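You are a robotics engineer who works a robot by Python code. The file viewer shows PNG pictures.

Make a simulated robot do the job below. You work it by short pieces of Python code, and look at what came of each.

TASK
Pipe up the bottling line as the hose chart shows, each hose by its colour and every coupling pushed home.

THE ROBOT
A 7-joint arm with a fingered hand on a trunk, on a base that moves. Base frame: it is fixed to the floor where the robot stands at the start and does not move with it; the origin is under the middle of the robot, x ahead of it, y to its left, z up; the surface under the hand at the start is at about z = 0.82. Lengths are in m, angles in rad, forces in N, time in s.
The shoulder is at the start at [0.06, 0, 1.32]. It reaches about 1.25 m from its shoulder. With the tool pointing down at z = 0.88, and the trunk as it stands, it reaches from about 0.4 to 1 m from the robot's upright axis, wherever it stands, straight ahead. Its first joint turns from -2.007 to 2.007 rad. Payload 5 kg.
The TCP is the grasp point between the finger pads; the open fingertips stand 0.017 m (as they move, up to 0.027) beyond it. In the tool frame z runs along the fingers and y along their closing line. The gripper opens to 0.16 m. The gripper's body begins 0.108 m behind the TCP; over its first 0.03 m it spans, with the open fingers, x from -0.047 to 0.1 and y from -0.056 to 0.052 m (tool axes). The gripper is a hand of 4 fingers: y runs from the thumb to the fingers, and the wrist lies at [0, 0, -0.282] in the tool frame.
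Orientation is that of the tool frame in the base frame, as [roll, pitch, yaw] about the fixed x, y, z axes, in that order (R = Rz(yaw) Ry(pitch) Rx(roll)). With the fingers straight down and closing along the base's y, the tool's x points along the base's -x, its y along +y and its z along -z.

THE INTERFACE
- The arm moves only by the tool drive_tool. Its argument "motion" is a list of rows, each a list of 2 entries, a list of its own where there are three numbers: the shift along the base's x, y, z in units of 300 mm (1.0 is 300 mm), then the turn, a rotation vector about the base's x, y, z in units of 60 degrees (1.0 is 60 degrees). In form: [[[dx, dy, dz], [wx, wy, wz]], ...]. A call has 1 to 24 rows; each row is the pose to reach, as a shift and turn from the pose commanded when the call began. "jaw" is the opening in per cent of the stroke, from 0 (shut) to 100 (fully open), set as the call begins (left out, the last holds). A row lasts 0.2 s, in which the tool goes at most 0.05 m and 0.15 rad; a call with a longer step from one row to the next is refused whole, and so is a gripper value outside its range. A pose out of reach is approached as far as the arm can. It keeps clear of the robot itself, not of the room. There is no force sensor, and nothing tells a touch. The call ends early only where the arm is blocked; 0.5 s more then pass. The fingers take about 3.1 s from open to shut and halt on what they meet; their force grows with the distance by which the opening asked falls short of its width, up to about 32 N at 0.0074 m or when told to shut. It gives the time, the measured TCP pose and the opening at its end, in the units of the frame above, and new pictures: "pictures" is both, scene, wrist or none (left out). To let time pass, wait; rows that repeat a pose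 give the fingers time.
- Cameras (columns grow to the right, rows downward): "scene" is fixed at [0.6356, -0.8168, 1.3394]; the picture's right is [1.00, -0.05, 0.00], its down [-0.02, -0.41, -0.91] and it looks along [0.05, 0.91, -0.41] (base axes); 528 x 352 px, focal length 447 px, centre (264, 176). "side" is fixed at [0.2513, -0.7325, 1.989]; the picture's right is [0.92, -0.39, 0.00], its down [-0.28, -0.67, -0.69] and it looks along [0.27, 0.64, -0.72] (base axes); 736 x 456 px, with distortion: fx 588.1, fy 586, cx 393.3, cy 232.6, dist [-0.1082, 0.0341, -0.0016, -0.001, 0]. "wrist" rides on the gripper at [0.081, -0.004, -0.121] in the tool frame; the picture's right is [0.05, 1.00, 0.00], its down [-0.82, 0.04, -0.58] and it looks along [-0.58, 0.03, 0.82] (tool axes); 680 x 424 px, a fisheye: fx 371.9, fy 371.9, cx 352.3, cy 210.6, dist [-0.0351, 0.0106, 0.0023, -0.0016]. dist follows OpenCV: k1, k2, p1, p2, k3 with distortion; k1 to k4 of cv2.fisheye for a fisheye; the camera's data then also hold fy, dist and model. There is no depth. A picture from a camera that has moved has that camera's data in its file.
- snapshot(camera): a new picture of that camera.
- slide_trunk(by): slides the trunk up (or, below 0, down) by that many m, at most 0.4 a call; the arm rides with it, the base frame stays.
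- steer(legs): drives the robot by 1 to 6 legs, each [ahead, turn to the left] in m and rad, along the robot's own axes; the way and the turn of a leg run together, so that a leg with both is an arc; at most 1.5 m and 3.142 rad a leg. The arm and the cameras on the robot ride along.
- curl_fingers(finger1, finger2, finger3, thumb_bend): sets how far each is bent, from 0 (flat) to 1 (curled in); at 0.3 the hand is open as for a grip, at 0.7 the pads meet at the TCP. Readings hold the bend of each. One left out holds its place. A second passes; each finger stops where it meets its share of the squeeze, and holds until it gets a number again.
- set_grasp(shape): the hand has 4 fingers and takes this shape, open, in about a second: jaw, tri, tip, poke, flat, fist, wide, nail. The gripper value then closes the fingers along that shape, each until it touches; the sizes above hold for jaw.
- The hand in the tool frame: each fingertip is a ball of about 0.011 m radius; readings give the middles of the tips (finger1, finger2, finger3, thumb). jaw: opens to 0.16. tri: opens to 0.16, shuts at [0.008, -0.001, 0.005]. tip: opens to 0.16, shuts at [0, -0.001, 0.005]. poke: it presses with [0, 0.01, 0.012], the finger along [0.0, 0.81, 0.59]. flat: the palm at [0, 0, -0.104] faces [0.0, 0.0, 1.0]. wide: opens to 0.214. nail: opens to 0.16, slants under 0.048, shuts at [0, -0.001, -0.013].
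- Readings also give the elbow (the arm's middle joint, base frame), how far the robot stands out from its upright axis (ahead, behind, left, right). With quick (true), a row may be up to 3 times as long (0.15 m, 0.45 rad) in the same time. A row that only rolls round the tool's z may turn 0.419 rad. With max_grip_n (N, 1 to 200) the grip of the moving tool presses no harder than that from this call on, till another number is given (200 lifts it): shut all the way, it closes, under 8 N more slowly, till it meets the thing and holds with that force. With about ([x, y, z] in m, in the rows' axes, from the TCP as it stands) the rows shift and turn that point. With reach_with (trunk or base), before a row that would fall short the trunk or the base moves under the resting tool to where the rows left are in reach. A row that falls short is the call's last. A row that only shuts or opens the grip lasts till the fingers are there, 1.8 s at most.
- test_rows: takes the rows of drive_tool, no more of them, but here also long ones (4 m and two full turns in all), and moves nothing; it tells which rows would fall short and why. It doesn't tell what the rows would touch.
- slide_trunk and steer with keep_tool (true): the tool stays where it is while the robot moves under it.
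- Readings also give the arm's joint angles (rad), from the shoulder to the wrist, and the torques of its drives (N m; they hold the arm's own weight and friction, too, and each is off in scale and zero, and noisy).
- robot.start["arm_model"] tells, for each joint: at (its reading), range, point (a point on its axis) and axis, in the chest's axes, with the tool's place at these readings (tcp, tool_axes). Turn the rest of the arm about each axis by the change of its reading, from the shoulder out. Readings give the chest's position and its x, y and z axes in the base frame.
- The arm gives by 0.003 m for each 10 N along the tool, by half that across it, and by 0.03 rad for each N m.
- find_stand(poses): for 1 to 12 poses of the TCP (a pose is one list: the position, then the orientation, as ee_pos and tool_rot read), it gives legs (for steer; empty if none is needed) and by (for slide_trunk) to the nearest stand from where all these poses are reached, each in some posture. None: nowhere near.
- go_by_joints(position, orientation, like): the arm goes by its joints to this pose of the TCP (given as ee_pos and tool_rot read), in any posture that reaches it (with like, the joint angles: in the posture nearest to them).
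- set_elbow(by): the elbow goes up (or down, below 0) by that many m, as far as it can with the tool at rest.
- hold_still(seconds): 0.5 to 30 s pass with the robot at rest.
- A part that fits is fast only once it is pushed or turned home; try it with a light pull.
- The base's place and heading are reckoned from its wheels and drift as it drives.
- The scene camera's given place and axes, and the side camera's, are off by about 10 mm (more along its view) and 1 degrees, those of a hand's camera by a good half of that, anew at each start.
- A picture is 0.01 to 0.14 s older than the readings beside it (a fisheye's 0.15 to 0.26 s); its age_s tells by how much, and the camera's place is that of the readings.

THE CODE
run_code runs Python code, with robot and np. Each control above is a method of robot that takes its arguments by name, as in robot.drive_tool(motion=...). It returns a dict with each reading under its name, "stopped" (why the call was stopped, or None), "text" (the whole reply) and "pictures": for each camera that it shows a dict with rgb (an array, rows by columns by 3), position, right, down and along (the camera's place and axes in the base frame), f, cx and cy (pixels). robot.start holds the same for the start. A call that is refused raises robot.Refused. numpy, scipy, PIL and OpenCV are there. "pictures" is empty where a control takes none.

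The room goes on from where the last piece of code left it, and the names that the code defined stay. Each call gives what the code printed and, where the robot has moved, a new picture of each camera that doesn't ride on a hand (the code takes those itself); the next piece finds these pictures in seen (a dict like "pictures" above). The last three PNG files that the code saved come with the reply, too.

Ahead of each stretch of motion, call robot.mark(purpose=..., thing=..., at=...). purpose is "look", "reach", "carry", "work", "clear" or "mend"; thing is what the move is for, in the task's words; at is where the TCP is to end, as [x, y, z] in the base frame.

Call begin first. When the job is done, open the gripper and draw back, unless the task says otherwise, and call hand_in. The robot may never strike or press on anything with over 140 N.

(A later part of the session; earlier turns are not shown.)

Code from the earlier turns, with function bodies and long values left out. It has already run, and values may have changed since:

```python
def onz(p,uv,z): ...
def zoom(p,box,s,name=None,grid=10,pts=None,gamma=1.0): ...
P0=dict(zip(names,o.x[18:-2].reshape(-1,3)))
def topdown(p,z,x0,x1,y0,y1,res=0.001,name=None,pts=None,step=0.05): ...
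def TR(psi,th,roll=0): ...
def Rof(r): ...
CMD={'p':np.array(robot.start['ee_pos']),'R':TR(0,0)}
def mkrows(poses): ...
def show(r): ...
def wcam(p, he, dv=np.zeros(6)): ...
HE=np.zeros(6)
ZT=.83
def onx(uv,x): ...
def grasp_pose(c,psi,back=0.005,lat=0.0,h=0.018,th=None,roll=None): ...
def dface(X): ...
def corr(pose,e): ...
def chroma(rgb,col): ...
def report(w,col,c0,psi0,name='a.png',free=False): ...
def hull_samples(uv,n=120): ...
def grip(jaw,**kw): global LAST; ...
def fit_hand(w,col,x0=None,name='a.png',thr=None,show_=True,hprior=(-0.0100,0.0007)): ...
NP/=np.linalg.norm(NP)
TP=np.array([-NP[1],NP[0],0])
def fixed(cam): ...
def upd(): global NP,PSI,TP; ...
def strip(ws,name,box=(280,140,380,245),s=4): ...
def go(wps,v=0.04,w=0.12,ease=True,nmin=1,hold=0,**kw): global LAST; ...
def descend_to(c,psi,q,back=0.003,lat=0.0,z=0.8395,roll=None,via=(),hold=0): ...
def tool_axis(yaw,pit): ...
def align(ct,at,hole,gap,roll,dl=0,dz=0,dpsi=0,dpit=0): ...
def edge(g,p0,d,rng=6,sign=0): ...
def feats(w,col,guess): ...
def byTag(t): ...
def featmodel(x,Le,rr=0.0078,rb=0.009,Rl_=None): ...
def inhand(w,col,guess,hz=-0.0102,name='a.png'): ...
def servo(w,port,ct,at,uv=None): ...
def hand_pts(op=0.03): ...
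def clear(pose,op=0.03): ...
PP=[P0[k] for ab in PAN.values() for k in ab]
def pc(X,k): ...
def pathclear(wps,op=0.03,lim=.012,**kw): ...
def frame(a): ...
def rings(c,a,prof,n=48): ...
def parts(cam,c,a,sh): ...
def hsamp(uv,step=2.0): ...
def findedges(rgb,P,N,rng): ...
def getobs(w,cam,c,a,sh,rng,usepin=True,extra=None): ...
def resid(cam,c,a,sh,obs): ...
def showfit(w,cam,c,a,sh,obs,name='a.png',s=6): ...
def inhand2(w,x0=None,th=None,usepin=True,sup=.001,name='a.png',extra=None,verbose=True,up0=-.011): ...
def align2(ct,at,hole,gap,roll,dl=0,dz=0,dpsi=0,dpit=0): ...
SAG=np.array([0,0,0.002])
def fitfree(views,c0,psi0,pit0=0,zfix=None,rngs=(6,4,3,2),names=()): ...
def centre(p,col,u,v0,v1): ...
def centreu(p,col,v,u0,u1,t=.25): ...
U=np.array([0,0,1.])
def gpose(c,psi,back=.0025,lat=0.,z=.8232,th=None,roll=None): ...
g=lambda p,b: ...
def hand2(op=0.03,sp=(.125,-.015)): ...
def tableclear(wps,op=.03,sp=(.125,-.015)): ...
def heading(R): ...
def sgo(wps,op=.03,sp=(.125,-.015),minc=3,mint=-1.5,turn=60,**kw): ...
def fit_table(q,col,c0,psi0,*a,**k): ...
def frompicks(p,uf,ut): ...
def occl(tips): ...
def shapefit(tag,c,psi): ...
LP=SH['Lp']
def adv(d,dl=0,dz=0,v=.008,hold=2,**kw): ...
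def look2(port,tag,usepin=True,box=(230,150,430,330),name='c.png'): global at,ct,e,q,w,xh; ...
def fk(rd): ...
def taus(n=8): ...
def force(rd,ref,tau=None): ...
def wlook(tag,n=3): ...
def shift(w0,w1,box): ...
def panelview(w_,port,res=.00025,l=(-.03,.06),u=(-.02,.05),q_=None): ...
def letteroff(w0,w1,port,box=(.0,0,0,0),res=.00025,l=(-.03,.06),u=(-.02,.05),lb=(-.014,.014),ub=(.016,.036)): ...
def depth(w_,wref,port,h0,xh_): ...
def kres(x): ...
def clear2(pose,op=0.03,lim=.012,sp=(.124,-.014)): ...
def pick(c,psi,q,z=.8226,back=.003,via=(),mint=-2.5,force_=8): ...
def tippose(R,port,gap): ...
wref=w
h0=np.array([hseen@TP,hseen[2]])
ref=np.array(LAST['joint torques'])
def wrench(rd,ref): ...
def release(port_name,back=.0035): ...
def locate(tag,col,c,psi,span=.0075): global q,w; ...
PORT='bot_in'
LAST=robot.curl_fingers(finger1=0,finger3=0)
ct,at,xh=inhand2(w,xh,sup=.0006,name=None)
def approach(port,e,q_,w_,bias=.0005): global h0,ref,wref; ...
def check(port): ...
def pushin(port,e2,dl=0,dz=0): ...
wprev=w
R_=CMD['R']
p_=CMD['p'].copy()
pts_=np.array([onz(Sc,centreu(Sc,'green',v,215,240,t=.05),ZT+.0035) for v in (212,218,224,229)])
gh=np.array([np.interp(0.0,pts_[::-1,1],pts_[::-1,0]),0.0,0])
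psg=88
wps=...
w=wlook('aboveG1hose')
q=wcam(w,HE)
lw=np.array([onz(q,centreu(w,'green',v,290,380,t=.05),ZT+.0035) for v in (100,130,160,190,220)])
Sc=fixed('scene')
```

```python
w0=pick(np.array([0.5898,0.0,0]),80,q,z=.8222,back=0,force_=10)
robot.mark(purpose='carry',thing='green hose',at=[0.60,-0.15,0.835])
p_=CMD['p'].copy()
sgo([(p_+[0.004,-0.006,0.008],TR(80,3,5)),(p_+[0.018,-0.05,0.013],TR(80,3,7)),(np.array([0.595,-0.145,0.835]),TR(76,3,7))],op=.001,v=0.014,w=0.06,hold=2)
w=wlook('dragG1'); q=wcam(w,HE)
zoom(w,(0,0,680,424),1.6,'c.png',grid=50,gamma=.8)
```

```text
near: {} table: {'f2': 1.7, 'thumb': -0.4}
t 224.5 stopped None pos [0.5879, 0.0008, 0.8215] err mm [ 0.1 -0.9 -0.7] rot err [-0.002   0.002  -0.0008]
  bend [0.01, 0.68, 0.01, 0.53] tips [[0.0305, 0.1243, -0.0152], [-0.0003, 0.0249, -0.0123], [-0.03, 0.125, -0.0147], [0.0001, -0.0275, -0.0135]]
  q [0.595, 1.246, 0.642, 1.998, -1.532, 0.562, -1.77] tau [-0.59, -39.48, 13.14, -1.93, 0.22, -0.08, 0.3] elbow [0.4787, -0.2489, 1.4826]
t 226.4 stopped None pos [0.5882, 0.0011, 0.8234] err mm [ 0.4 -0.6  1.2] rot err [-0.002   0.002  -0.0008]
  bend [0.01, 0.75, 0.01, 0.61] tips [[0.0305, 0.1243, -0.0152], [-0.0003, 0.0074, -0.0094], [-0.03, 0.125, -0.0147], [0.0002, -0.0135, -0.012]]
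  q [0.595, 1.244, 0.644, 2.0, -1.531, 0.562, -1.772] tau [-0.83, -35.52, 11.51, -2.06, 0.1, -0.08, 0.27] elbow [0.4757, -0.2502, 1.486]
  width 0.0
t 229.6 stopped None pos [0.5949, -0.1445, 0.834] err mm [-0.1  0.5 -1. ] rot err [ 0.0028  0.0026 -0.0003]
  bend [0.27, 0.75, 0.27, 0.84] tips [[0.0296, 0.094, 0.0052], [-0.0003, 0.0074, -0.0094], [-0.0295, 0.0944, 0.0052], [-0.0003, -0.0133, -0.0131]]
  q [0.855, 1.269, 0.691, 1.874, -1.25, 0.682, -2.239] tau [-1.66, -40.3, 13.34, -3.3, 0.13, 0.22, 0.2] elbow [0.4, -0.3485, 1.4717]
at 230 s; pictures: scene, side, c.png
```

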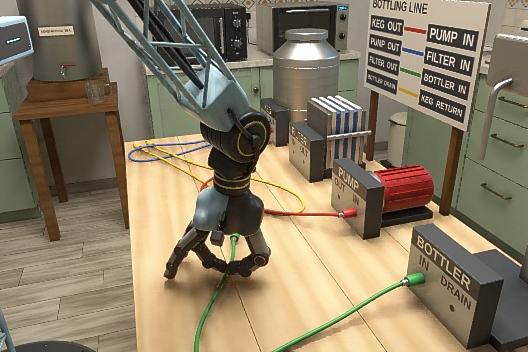

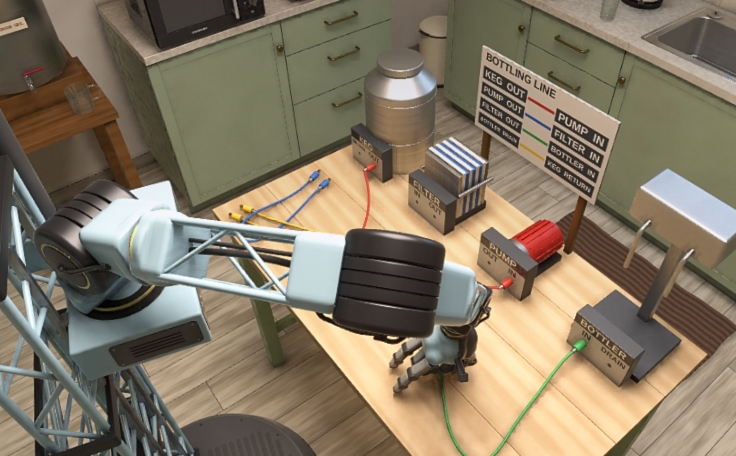

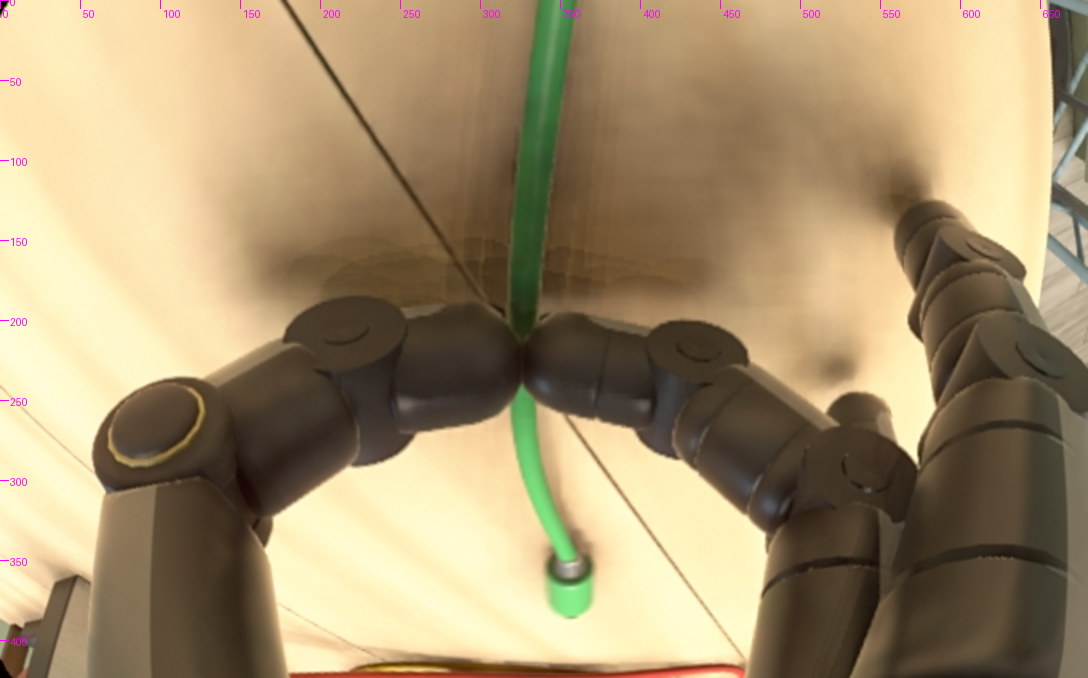

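```python
c0,psi0,L_=frompicks(q,(355.5,350),(357,389)); print(c0,psi0,L_)
c0=onz(q,np.array([356.,371.]),ZT+.009); c0,a_,rb,L_,psi0,e_,pts=fit_table(q,'green',c0,83,False,span=.005); print(c0,psi0,e_)
assert abs(psi0-83)<15
TH=8; ROLL=1.8
robot.mark(purpose='reach',thing='green hose coupling',at=[float(c0[0]),float(c0[1]),0.823])
go([(CMD['p']+[0,0,-.001],CMD['R'])],hold=2,jaw=18,max_grip_n=8)
sgo([(CMD['p']+[0.003,0.02,0.018],TR(79,5,6)),gpose(c0,psi0,z=.851)],v=0.028,w=0.1,hold=2)
c0,psi0=locate('aboveG1','green',c0,psi0,span=.01)
```

```text
[ 0.6104 -0.0067  0.8294] 80.85783196535013 0.06107744180727218
[ 0.6087 -0.0139  0.8294] 77.49682667871176 1.299782040565302
t 230.9 stopped None pos [0.596, -0.1444, 0.8324] err mm [ 1.   0.6 -1.6] rot err [ 0.0028  0.0026 -0.0003]
  bend [0.04, 0.68, 0.04, 0.52] tips [[0.0297, 0.1219, -0.0102], [-0.0001, 0.025, -0.0119], [-0.0297, 0.1204, -0.0106], [-0.0003, -0.0266, -0.0147]]
  q [0.853, 1.271, 0.689, 1.873, -1.251, 0.681, -2.239] tau [-0.53, -40.01, 14.27, -3.42, 0.17, 0.11, 0.37] elbow [0.3992, -0.3478, 1.4744]
t 232.7 stopped None pos [0.6067, -0.0146, 0.8499] err mm [-0.  -0.4 -1.1] rot err [-0.0037 -0.0003  0.0013]
  bend [0.02, 0.68, 0.01, 0.53] tips [[0.0293, 0.1239, -0.0137], [-0.0001, 0.025, -0.0119], [-0.0303, 0.1241, -0.0128], [0.0009, -0.0289, -0.0142]]
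  q [0.693, 1.22, 0.695, 1.995, -1.422, 0.524, -1.904] tau [-0.89, -37.99, 14.09, -2.5, 0.07, -0.24, 0.25] elbow [0.4479, -0.2842, 1.4964]
plug [ 0.6123 -0.0163  0.8295 80.3563  0.1383] score 1.3 tcp-cmd [-0.0002 -0.001  -0.0012]
at 233 s; pictures: scene, side, a.png, c.png
```

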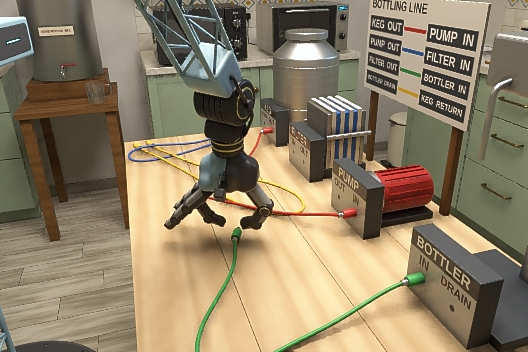

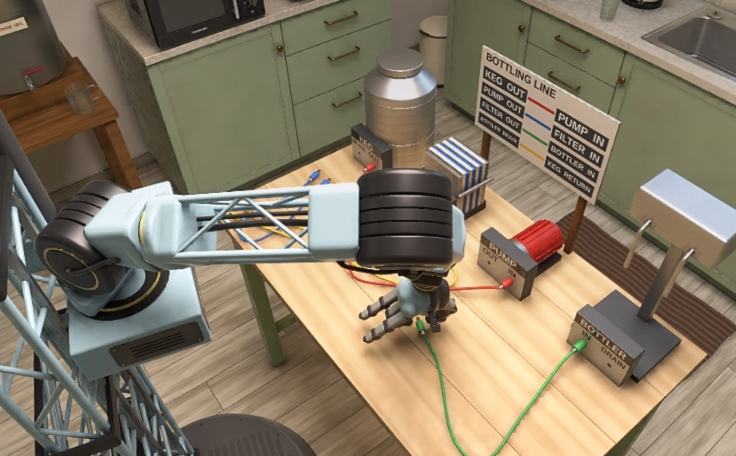

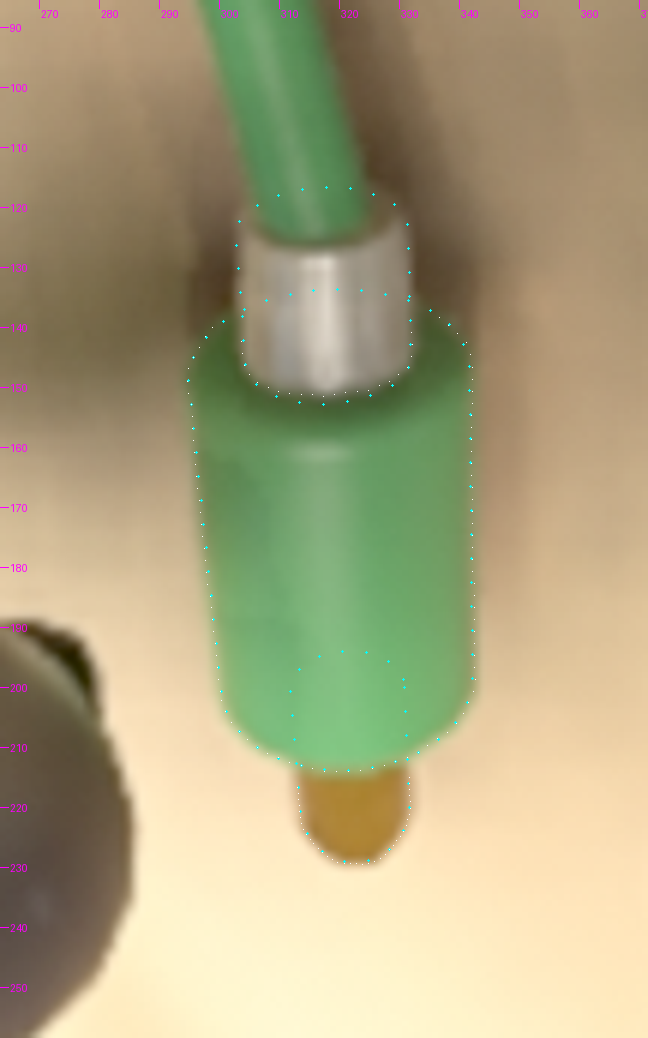

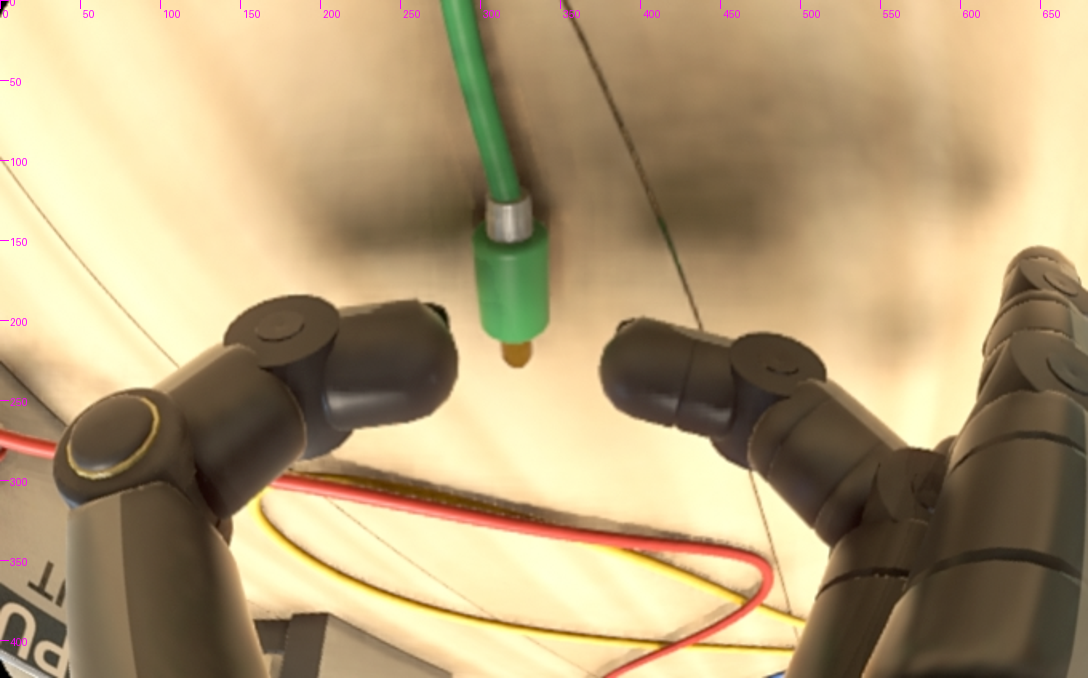

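```python
w0=pick(c0,psi0,q,back=.0038)
PORT='fil_out'; RO=43
robot.mark(purpose='carry',thing='green hose coupling to FILTER OUT',at=[float(k) for k in P0[PORT]-NP*.017-U*.007])
go([(CMD['p']+[0,0,.018],TR(psi0,TH,3)),(CMD['p']+[0.002,0.012,.05],TR(psi0-2,TH,5))],v=0.012,w=0.06,hold=1)
w=wlook('liftG1'); inhand2(w0,x0=[.001,-.001,.009,0,0],sup=.001,name=None)
ct,at,xh=inhand2(w,x0=[.001,-.001,.0098,0,0],sup=.0006,name=None)
assert abs(xh[3])<6 and abs(xh[4])<6
print(clear2(align2(ct,at,P0[PORT],-LP-.001,RO),op=.011))
pA=align2(ct,at,P0[PORT],0.024,RO)
wps=[(np.array([0.635,0.09,0.905]),TR(62,TH,12)),(np.array([0.685,0.225,0.895]),TR(28,TH,32)),(pA[0]-NP*.014+[0,0,.008],pA[1]),(pA[0]+SAG*.8,pA[1])]
sgo(wps,op=.011,sp=(.095,.005),turn=100,v=0.018,w=0.075,max_grip_n=22)
LAST=robot.curl_fingers(finger1=0,finger3=0); show(LAST)
w=wlook('preFilOut'); ct,at,xh=inhand2(w,xh,sup=.0006,name=None)
e,a,q=servo(w,PORT,ct,at)
zoom(w,(200,130,470,360),4.5,'c.png',grid=20,gamma=.6)
```

```text
near: {} table: {'f2': 1.9, 'thumb': -0.0, 'f1': 3.8}
t 234.2 stopped None pos [0.6108, -0.0181, 0.8208] err mm [ 0.5 -1.2 -1.8] rot err [-0.0034  0.0015 -0.0034]
  bend [0.01, 0.68, 0.01, 0.53] tips [[0.0303, 0.1263, -0.0154], [-0.0001, 0.025, -0.0119], [-0.0303, 0.1241, -0.0128], [0.0009, -0.0289, -0.0142]]
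  q [0.686, 1.271, 0.679, 1.951, -1.44, 0.525, -1.955] tau [-0.3, -38.65, 14.11, -1.89, 0.05, -0.18, 0.29] elbow [0.4534, -0.2864, 1.4674]
t 235.7 stopped None pos [0.6104, -0.0178, 0.8213] err mm [ 0.1 -0.9 -1.3] rot err [-0.0051  0.0028 -0.0042]
  bend [0.09, 0.73, 0.11, 0.56] tips [[0.0296, 0.1163, -0.0074], [0.0003, 0.015, -0.0119], [-0.0297, 0.1146, -0.0063], [-0.0001, -0.0213, -0.0139]]
  q [0.686, 1.272, 0.681, 1.95, -1.435, 0.529, -1.958] tau [-0.81, -38.74, 14.18, -2.49, -0.05, -0.45, 0.27] elbow [0.4534, -0.2864, 1.4674]
  width 0.0132
t 237.5 stopped None pos [0.613, -0.0048, 0.8697] err mm [ 0.7  0.1 -2.9] rot err [-0.0018 -0.0032  0.0038]
  bend [0.27, 0.73, 0.26, 0.56] tips [[0.0299, 0.0931, 0.0039], [0.0003, 0.015, -0.0119], [-0.03, 0.0948, 0.0034], [-0.0001, -0.0213, -0.0139]]
  q [0.714, 1.218, 0.763, 1.965, -1.269, 0.613, -2.046] tau [-0.53, -38.18, 15.91, -2.78, 0.18, -0.04, 0.26] elbow [0.4409, -0.2886, 1.4951]
in hand fwd,left,up [-1.6 -1.4 10.8] yaw 0.2 pitch 0.1 tip [28.6 -1.3 10.9] res 0.20 [106, 32, 33]
in hand fwd,left,up [ 0.3 -1.9 10. ] yaw -0.2 pitch 1.0 tip [30.5 -2.  10.5] res 0.20 [44, 33, 31]
{'fil/f2': 3.8, 'fil/f3': 4.4, 'fil/thumb': 1.4}
t 242.2 stopped None pos [0.7347, 0.2722, 0.8578] err mm [-0.3  0.  -2.3] rot err [ 0.0043 -0.0001  0.0036]
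  bend [0.27, 0.73, 0.26, 0.57] tips [[0.0301, 0.0956, 0.0039], [0.0003, 0.015, -0.0119], [-0.03, 0.0953, 0.0045], [-0.0001, -0.02, -0.0141]]
  q [0.543, 1.609, 1.004, 1.527, -0.658, 0.552, -1.489] tau [-1.02, -41.94, 21.28, -1.16, 0.62, -0.38, 0.22] elbow [0.5036, -0.2251, 1.3089]
t 243.1 stopped None pos [0.7346, 0.2724, 0.858] err mm [-0.4  0.2 -2.1] rot err [ 0.0046 -0.0021  0.0036]
  bend [0.05, 0.73, 0.04, 0.57] tips [[0.0295, 0.1213, -0.0128], [0.0003, 0.015, -0.0119], [-0.0305, 0.1212, -0.0121], [-0.0001, -0.02, -0.0141]]
  q [0.543, 1.607, 1.002, 1.529, -0.658, 0.55, -1.487] tau [-0.28, -41.6, 21.9, -1.0, 0.55, -0.37, 0.31] elbow [0.5051, -0.2261, 1.3085]
in hand fwd,left,up [ 0.1 -1.5  9.8] yaw 0.1 pitch 0.2 tip [30.3 -1.5  9.9] res 0.22 [42, 32, 31]
hole px [327.6849 314.6855] vs map mm [-0.1  1.3] | tip: gap 25.0 left 0.3 up -1.5 | yaw 1.0 pitch -0.4
at 243 s; pictures: scene, side, c.png
```

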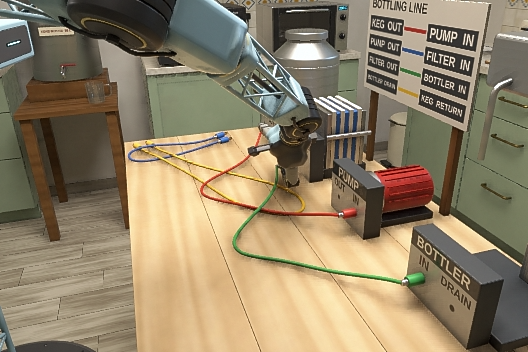

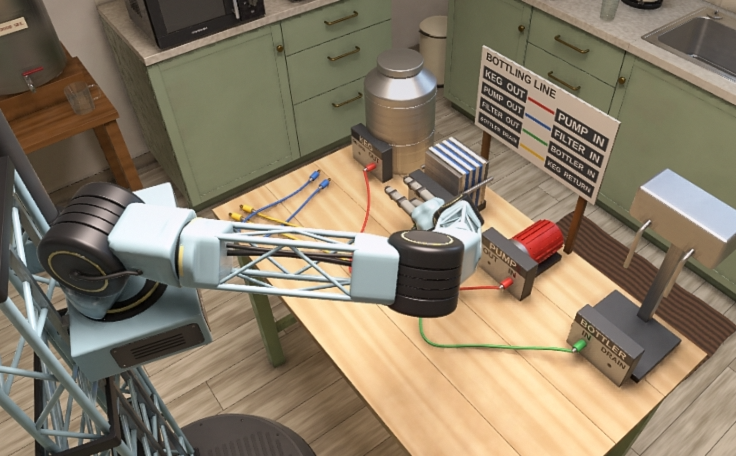

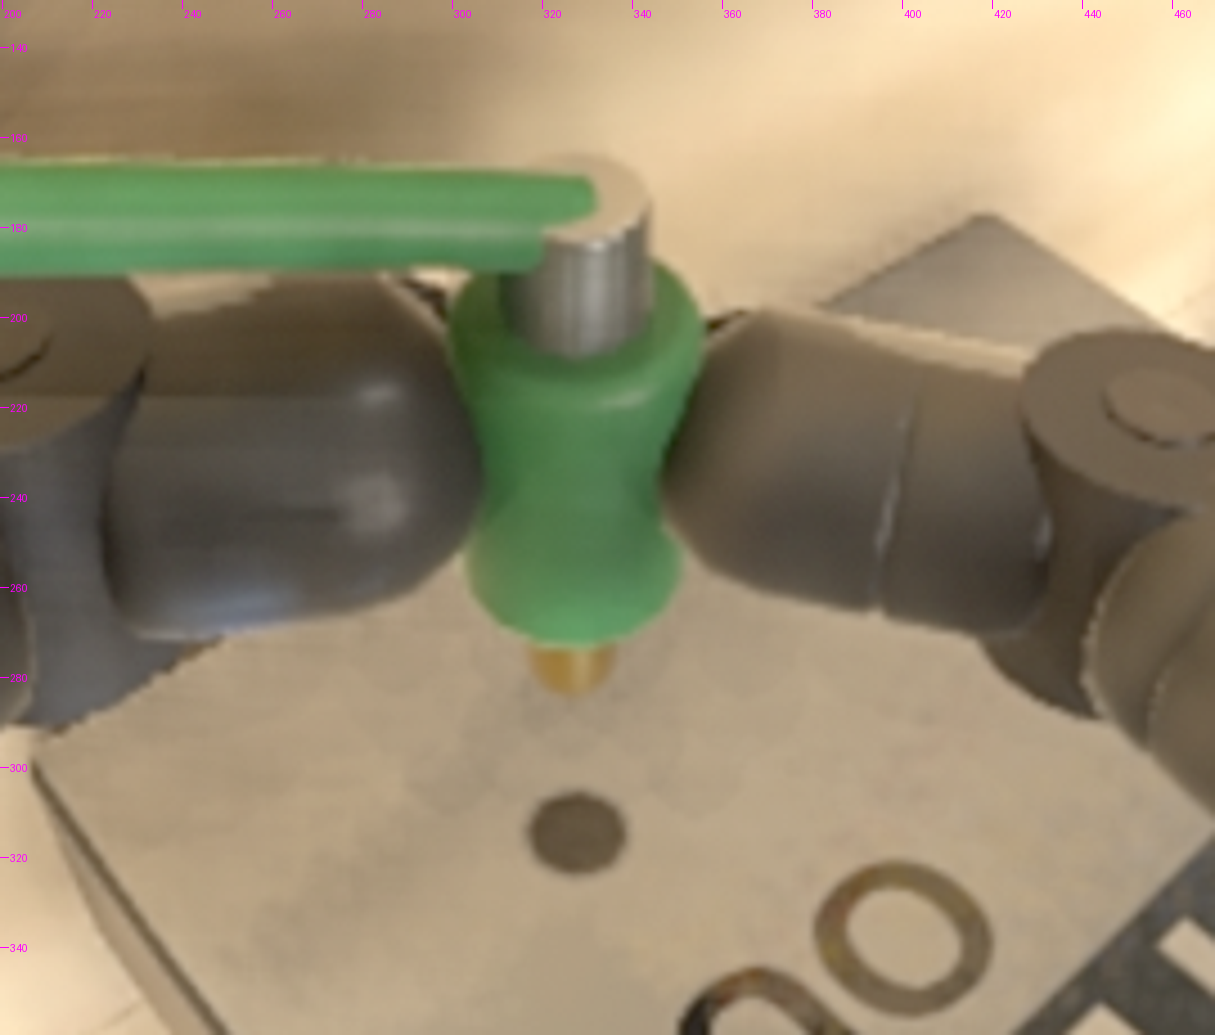

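```python
def pushin(port,e2,dl=0,dz=0,last=.0135):
    adv(0.008-e2@NP,dl=dl*.3,dz=dz*.3,v=.0035,hold=0); F=force(LAST,ref); print('F',F)
    if not(-1.5<F[0]<8 and np.abs(F[1:]).max()<4.5): print('not entering?'); look2(port,'stuck',usepin=False); return
    adv(last,dl=dl*.7,dz=dz*.7,v=.0035); print('F',force(LAST,ref))
    look2(port,'in_'+port,usepin=False); return depth(w,wref,port,h0,xh)
robot.mark(purpose='work',thing='green hose coupling into FILTER OUT',at=[float(k) for k in align2(ct,at,P0[PORT],-LP,RO)[0]])
e2=approach(PORT,e,q,w,bias=.0002)
if abs(e2@TP)<.0012 and -.0012<e2[2]<.0015: d=pushin(PORT,e2)
```

```text
t 244.4 stopped None pos [0.7568, 0.2761, 0.8584] err mm [ 0.4 -1.2 -3.3] rot err [ 0.0043 -0.0001  0.0036]
  bend [0.03, 0.73, 0.0, 0.57] tips [[0.0306, 0.1237, -0.0135], [0.0003, 0.015, -0.0119], [-0.0302, 0.1269, -0.0166], [-0.0001, -0.02, -0.0141]]
  q [0.517, 1.621, 1.021, 1.461, -0.644, 0.592, -1.503] tau [-0.82, -42.62, 21.87, -1.26, 0.56, -0.34, 0.17] elbow [0.5115, -0.2198, 1.3045]
in hand fwd,left,up [ 0.2 -1.6  9.9] yaw -0.1 pitch 0.7 tip [30.4 -1.6 10.3] res 0.22 [41, 33, 30]
by map: gap 2.0 left -1.9 up 1.1
pin vs seen hole: gap 2.0 left 0.1 up -0.4 (match 0.96)
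t 245.5 stopped None pos [0.7651, 0.2786, 0.8604] err mm [-1.  -1.2 -1.3] rot err [ 0.0043 -0.0001  0.0036]
  bend [0.03, 0.73, 0.0, 0.57] tips [[0.0306, 0.1237, -0.0135], [0.0003, 0.015, -0.0119], [-0.0302, 0.1269, -0.0166], [-0.0001, -0.02, -0.0141]]
  q [0.506, 1.628, 1.03, 1.435, -0.641, 0.607, -1.51] tau [-0.37, -45.18, 23.99, -2.5, 0.66, -1.64, 0.27] elbow [0.5116, -0.2122, 1.299]
F [4.3 0.2 1.4]
t 247.0 stopped None pos [0.774, 0.2797, 0.8604] err mm [-5.1 -3.5 -1.3] rot err [ 0.0043 -0.0001  0.0016]
  bend [0.03, 0.73, 0.0, 0.57] tips [[0.0306, 0.1237, -0.0135], [0.0003, 0.015, -0.0119], [-0.0302, 0.1269, -0.0166], [-0.0001, -0.02, -0.0141]]
  q [0.49, 1.637, 1.037, 1.396, -0.634, 0.627, -1.517] tau [-1.55, -47.31, 27.06, -5.55, 0.52, -4.35, 0.35] elbow [0.5149, -0.2008, 1.2943]
F [14.4  2.9 -1. ]
in hand fwd,left,up [ 0.5 -1.3  9.5] yaw 0.8 pitch 2.9 tip [30.7 -0.9 11. ] res 0.20 [42, 0, 30]
by map: gap -16.0 left -1.9 up 2.6
body front to panel -1.4 mm (ray shift -1.7, match 0.57)
at 247 s; pictures: scene, side, c.png
```

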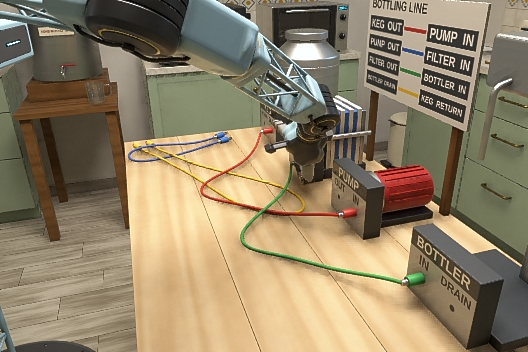

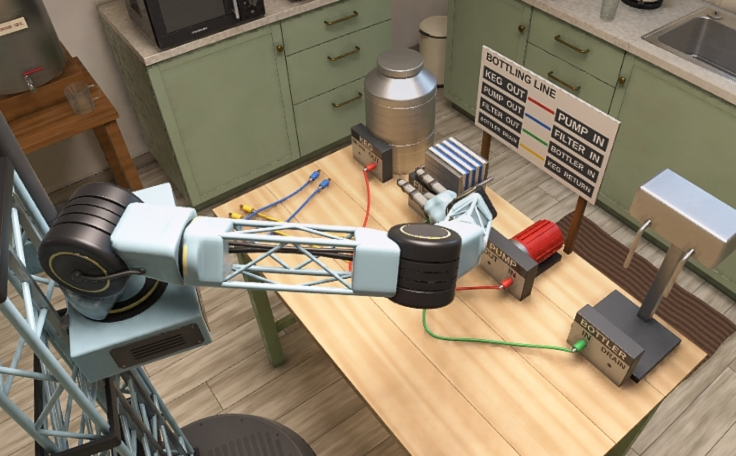

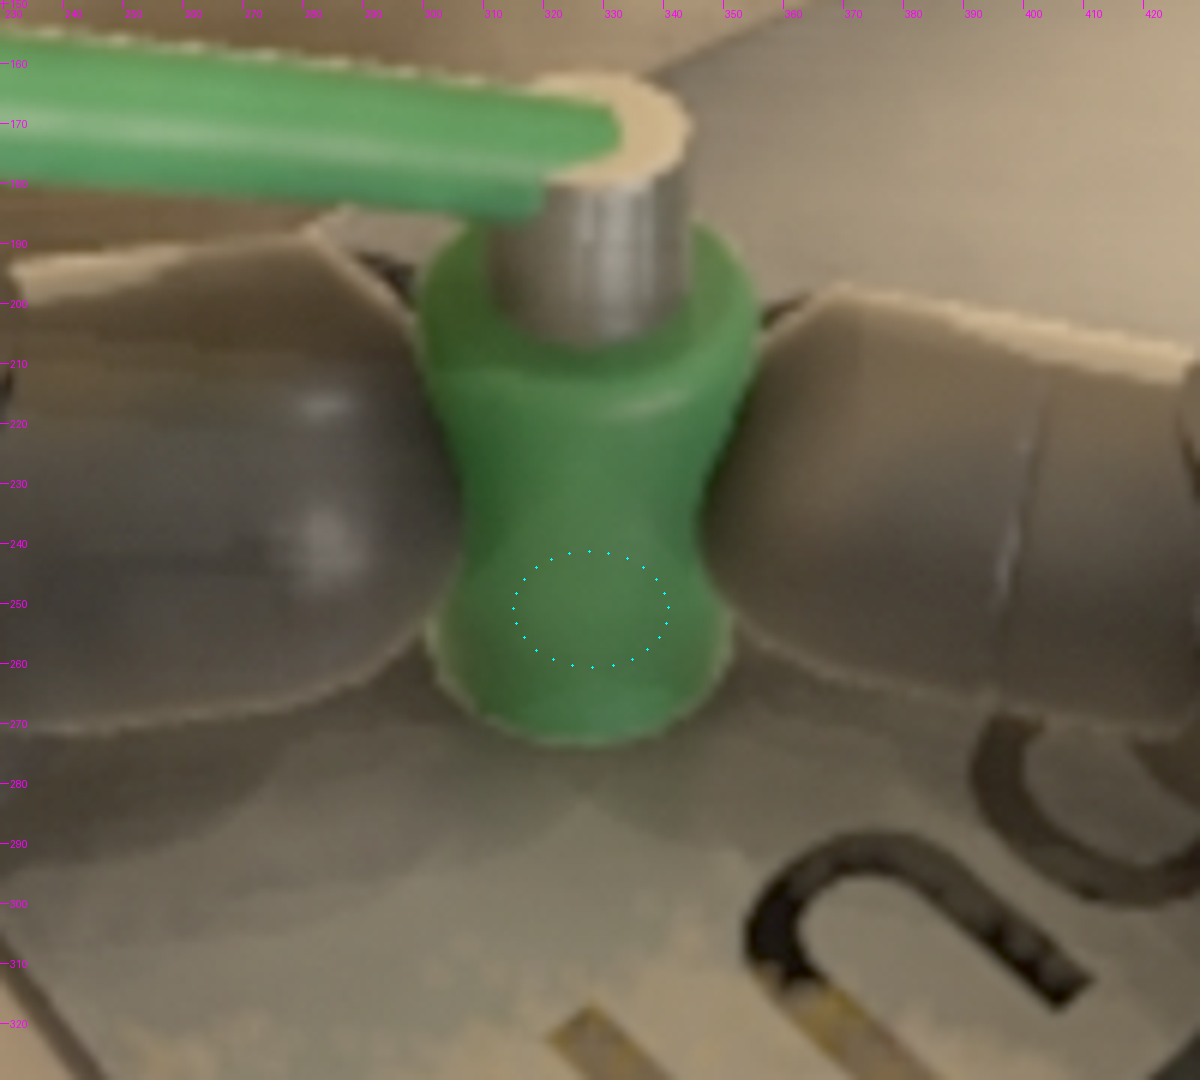

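```python
Sc=fixed('scene'); Sd=fixed('side')
zoom(Sd,(205,150,365,260),7.5,'a.png'); zoom(Sc,(120,120,250,180),9,'b.png')
topdown(Sd,ZT+.006,0.2,0.72,0.3,0.72,0.0005,'c.png',pts=PP)
```

```text
at 247 s; pictures: a.png, b.png, c.png
```

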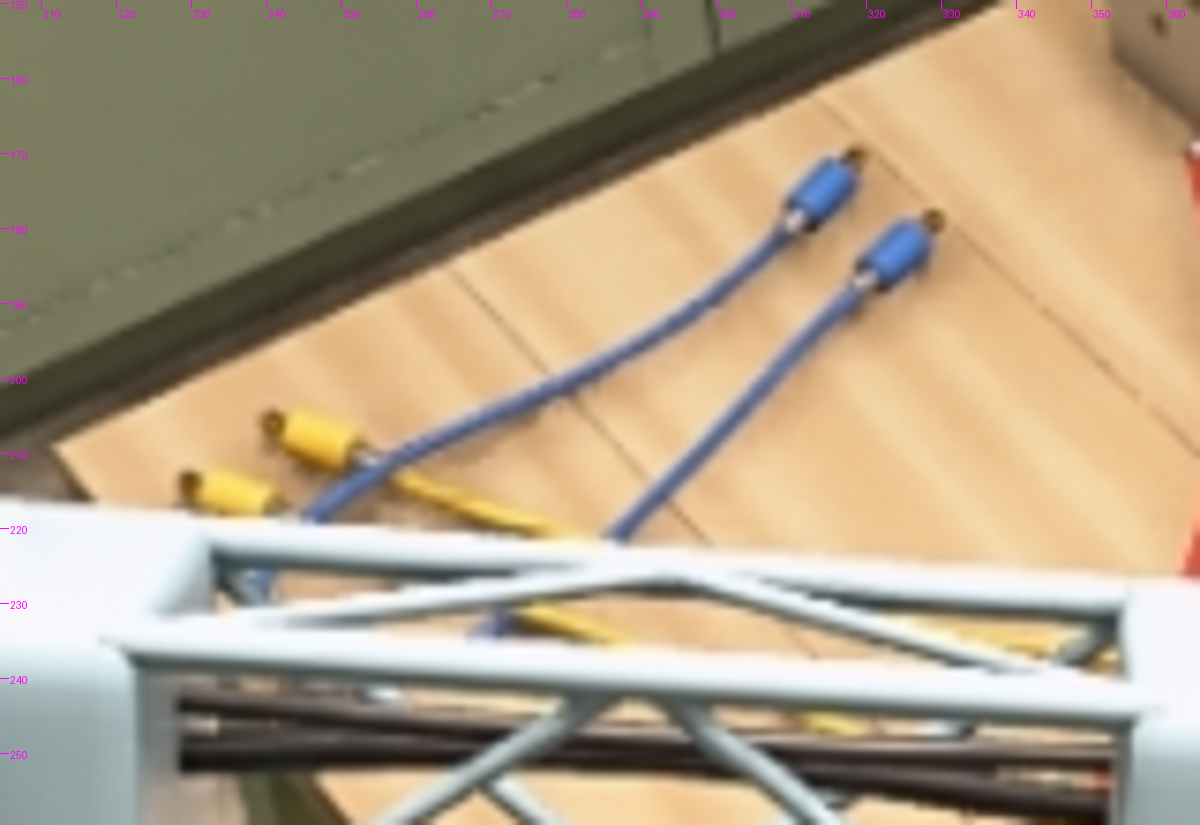

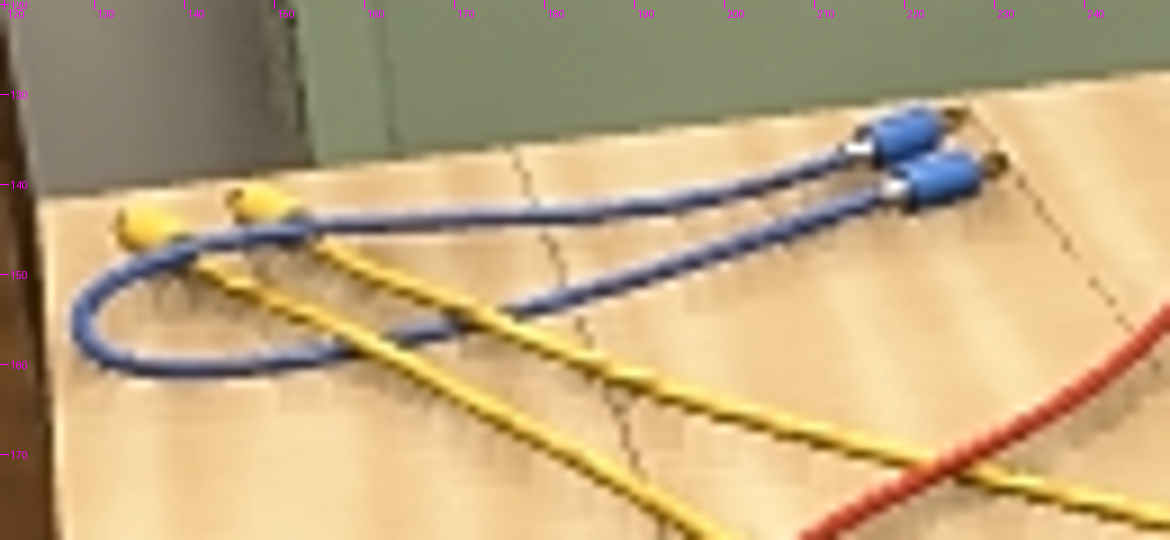

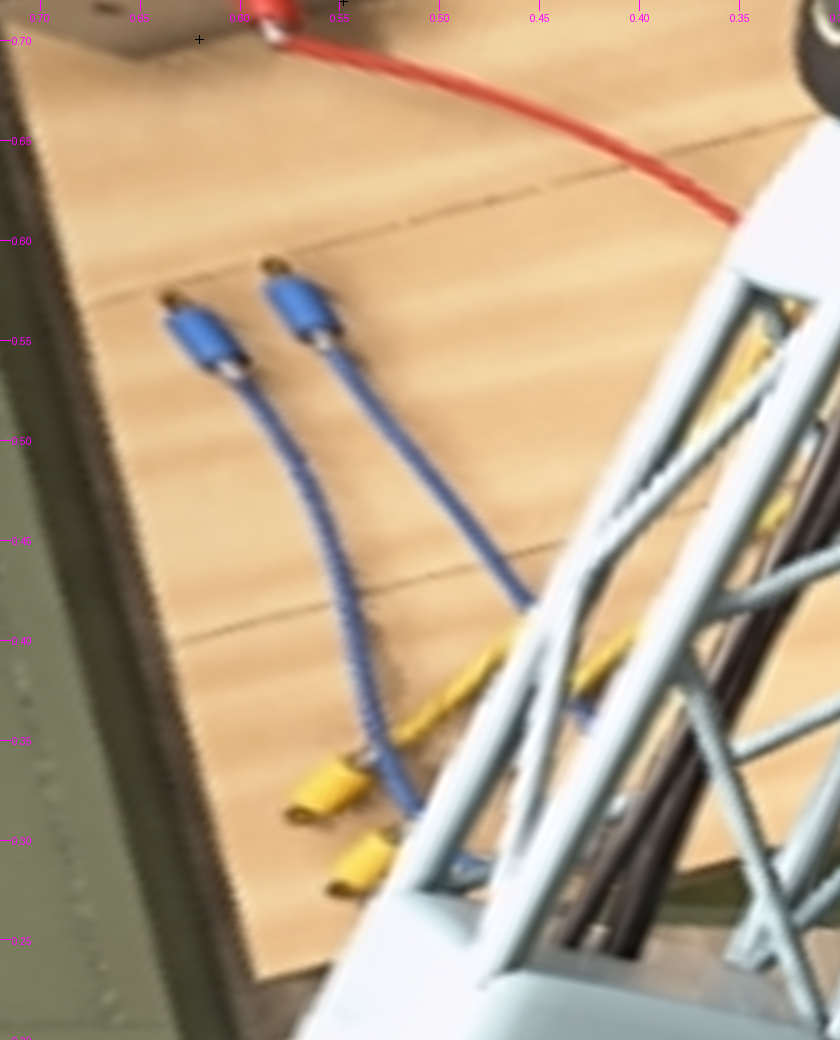

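```python
TH=3; ROLL=2.0
R_=CMD['R']; p_=CMD['p']-NP*.0065; yh=np.array([0.362,0.451,0]); psy=-228
wps=[(p_-NP*.006-TP*.003+[0,0,.004],R_),(p_-NP*.010-TP*.014+[0,0,.028],R_),(p_-NP*.06-TP*.02+[0,0,.075],TR(8,8,30)),
     (np.array([0.58,0.31,0.95]),TR(-45,4,8)),(np.array([0.47,0.38,0.94]),TR(-130,3,2)),(np.array([0.38,0.44,0.895]),TR(-215,3,2)),gpose(yh,psy,back=0,z=.851)]
print(pathclear(wps,lim=.02))
car=[gpose(yh,psy,back=0,z=.822),(np.array([0.39,0.41,0.93]),TR(-222,-3,5)),(np.array([0.40,0.25,0.95]),TR(-150,-4,5)),(np.array([0.45,-0.02,0.95]),TR(-85,-4,5)),(np.array([0.58,-0.27,0.95]),TR(-45,-4,5)),(np.array([0.78,-0.34,0.93]),TR(-10,-5,6))]
t=robot.test_rows(motion=mkrows(wps+car)); print(t['text'])
```

```text
{'fil/f2': (8.7, [0.771, 0.28, 0.864]), 'fil/f3': (9.5, [0.771, 0.28, 0.864]), 'fil/thumb': (6.4, [0.771, 0.28, 0.864]), 'plates/f3': (19.4, [0.771, 0.28, 0.864])}
every row is in reach
fingertips at the last pose, as now bent (base frame): [[0.773, -0.217, 0.957], [0.784, -0.327, 0.942], [0.833, -0.223, 0.955], [0.778, -0.362, 0.94]]
at 247 s; pictures: scene, side
```

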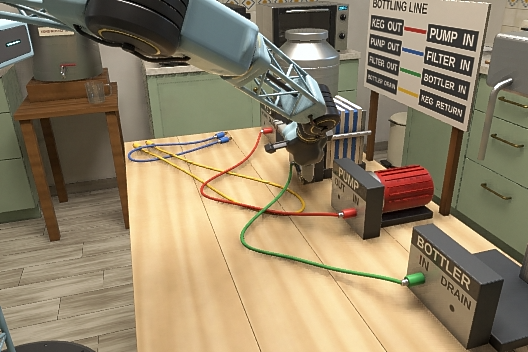

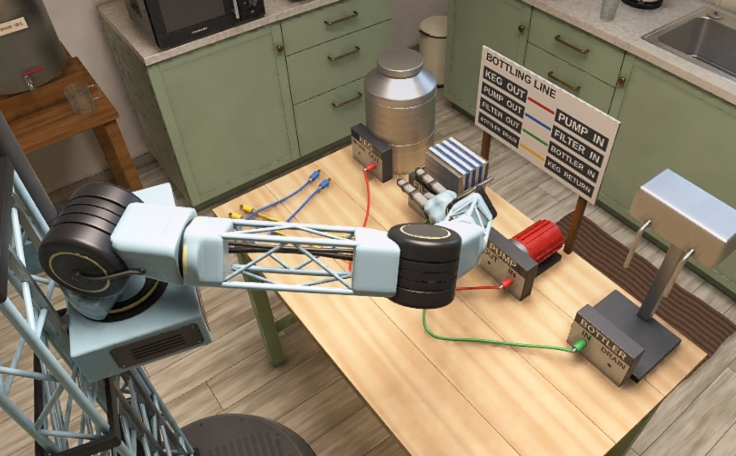

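```python
release('green hose coupling in FILTER OUT',back=.0065)
robot.mark(purpose='reach',thing='yellow hose',at=[0.362,0.451,0.823])
sgo(wps,minc=1.0,turn=290,v=0.03,w=0.14,hold=2)
w=wlook('aboveY1hose'); q=wcam(w,HE)
zoom(w,(0,0,680,424),1.9,'c.png',grid=50,gamma=.8)
```

```text
t 248.1 stopped None pos [0.7732, 0.2817, 0.8598] err mm [ 0.4  0.1 -1.9] rot err [0.0019 0.0015 0.0034]
  bend [0.03, 0.7, 0.0, 0.53] tips [[0.0295, 0.1229, -0.0137], [0.0005, 0.0234, -0.0122], [-0.03, 0.1262, -0.0159], [-0.001, -0.0273, -0.0135]]
  q [0.492, 1.634, 1.035, 1.407, -0.634, 0.621, -1.517] tau [-0.58, -43.63, 21.32, -1.91, 0.58, -0.36, 0.3] elbow [0.5147, -0.2013, 1.3006]
near: {'fil/thumb': (9.8, [0.768, 0.277, 0.866])} table: {}
t 256.8 stopped None pos [0.3602, 0.4497, 0.8503] err mm [ 0.1 -0.5 -0.7] rot err [ 0.0013 -0.002  -0.0015]
  bend [0.02, 0.68, 0.01, 0.53] tips [[0.0291, 0.1236, -0.0156], [-0.0007, 0.0251, -0.0123], [-0.0298, 0.1254, -0.0148], [-0.001, -0.0273, -0.0135]]
  q [-1.169, 1.028, -0.248, 2.009, 1.122, 0.304, 2.34] tau [-0.06, -38.54, -5.58, -2.79, -0.17, 0.31, 0.1] elbow [0.2443, 0.4105, 1.5751]
at 257 s; pictures: scene, side, c.png
```

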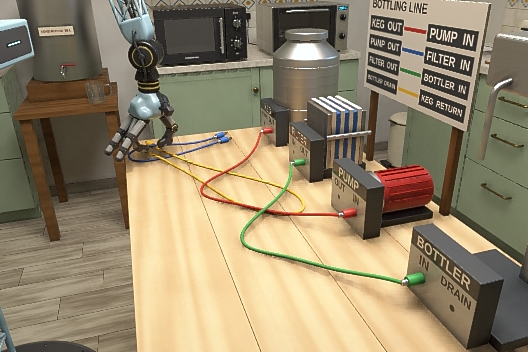

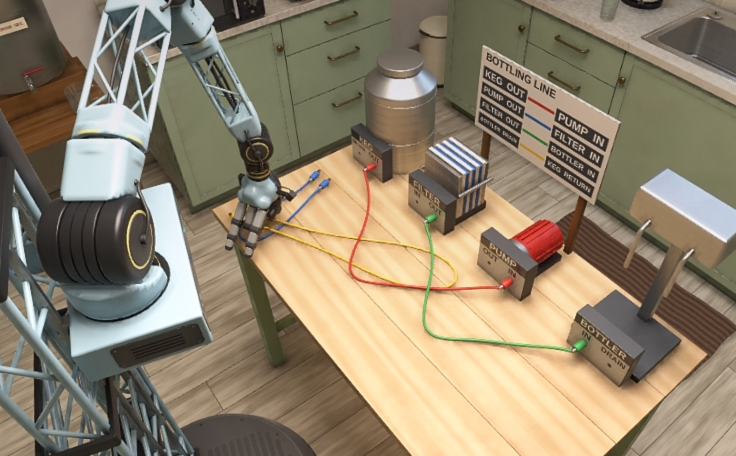

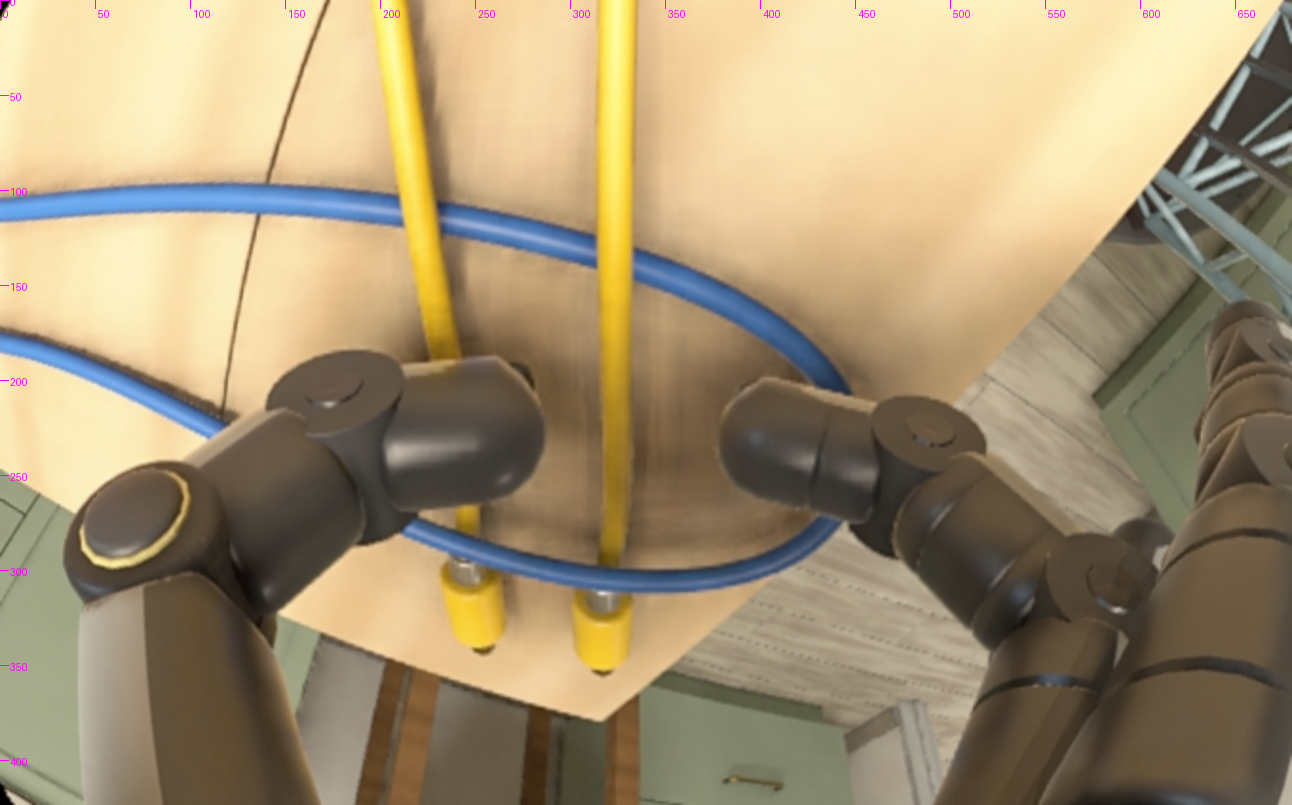

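```python
import inspect
Sc=fixed('scene'); Sd=fixed('side')
zoom(w,(0,0,680,424),1.6,'a.png',grid=50,gamma=.8)
zoom(Sd,(0,0,736,456),1.6,'b.png',grid=50)
topdown(Sd,ZT+.008,0.2,1.05,-0.45,0.75,0.001,'c.png',pts=PP)
```

```text
at 257 s; pictures: a.png, b.png, c.png
```

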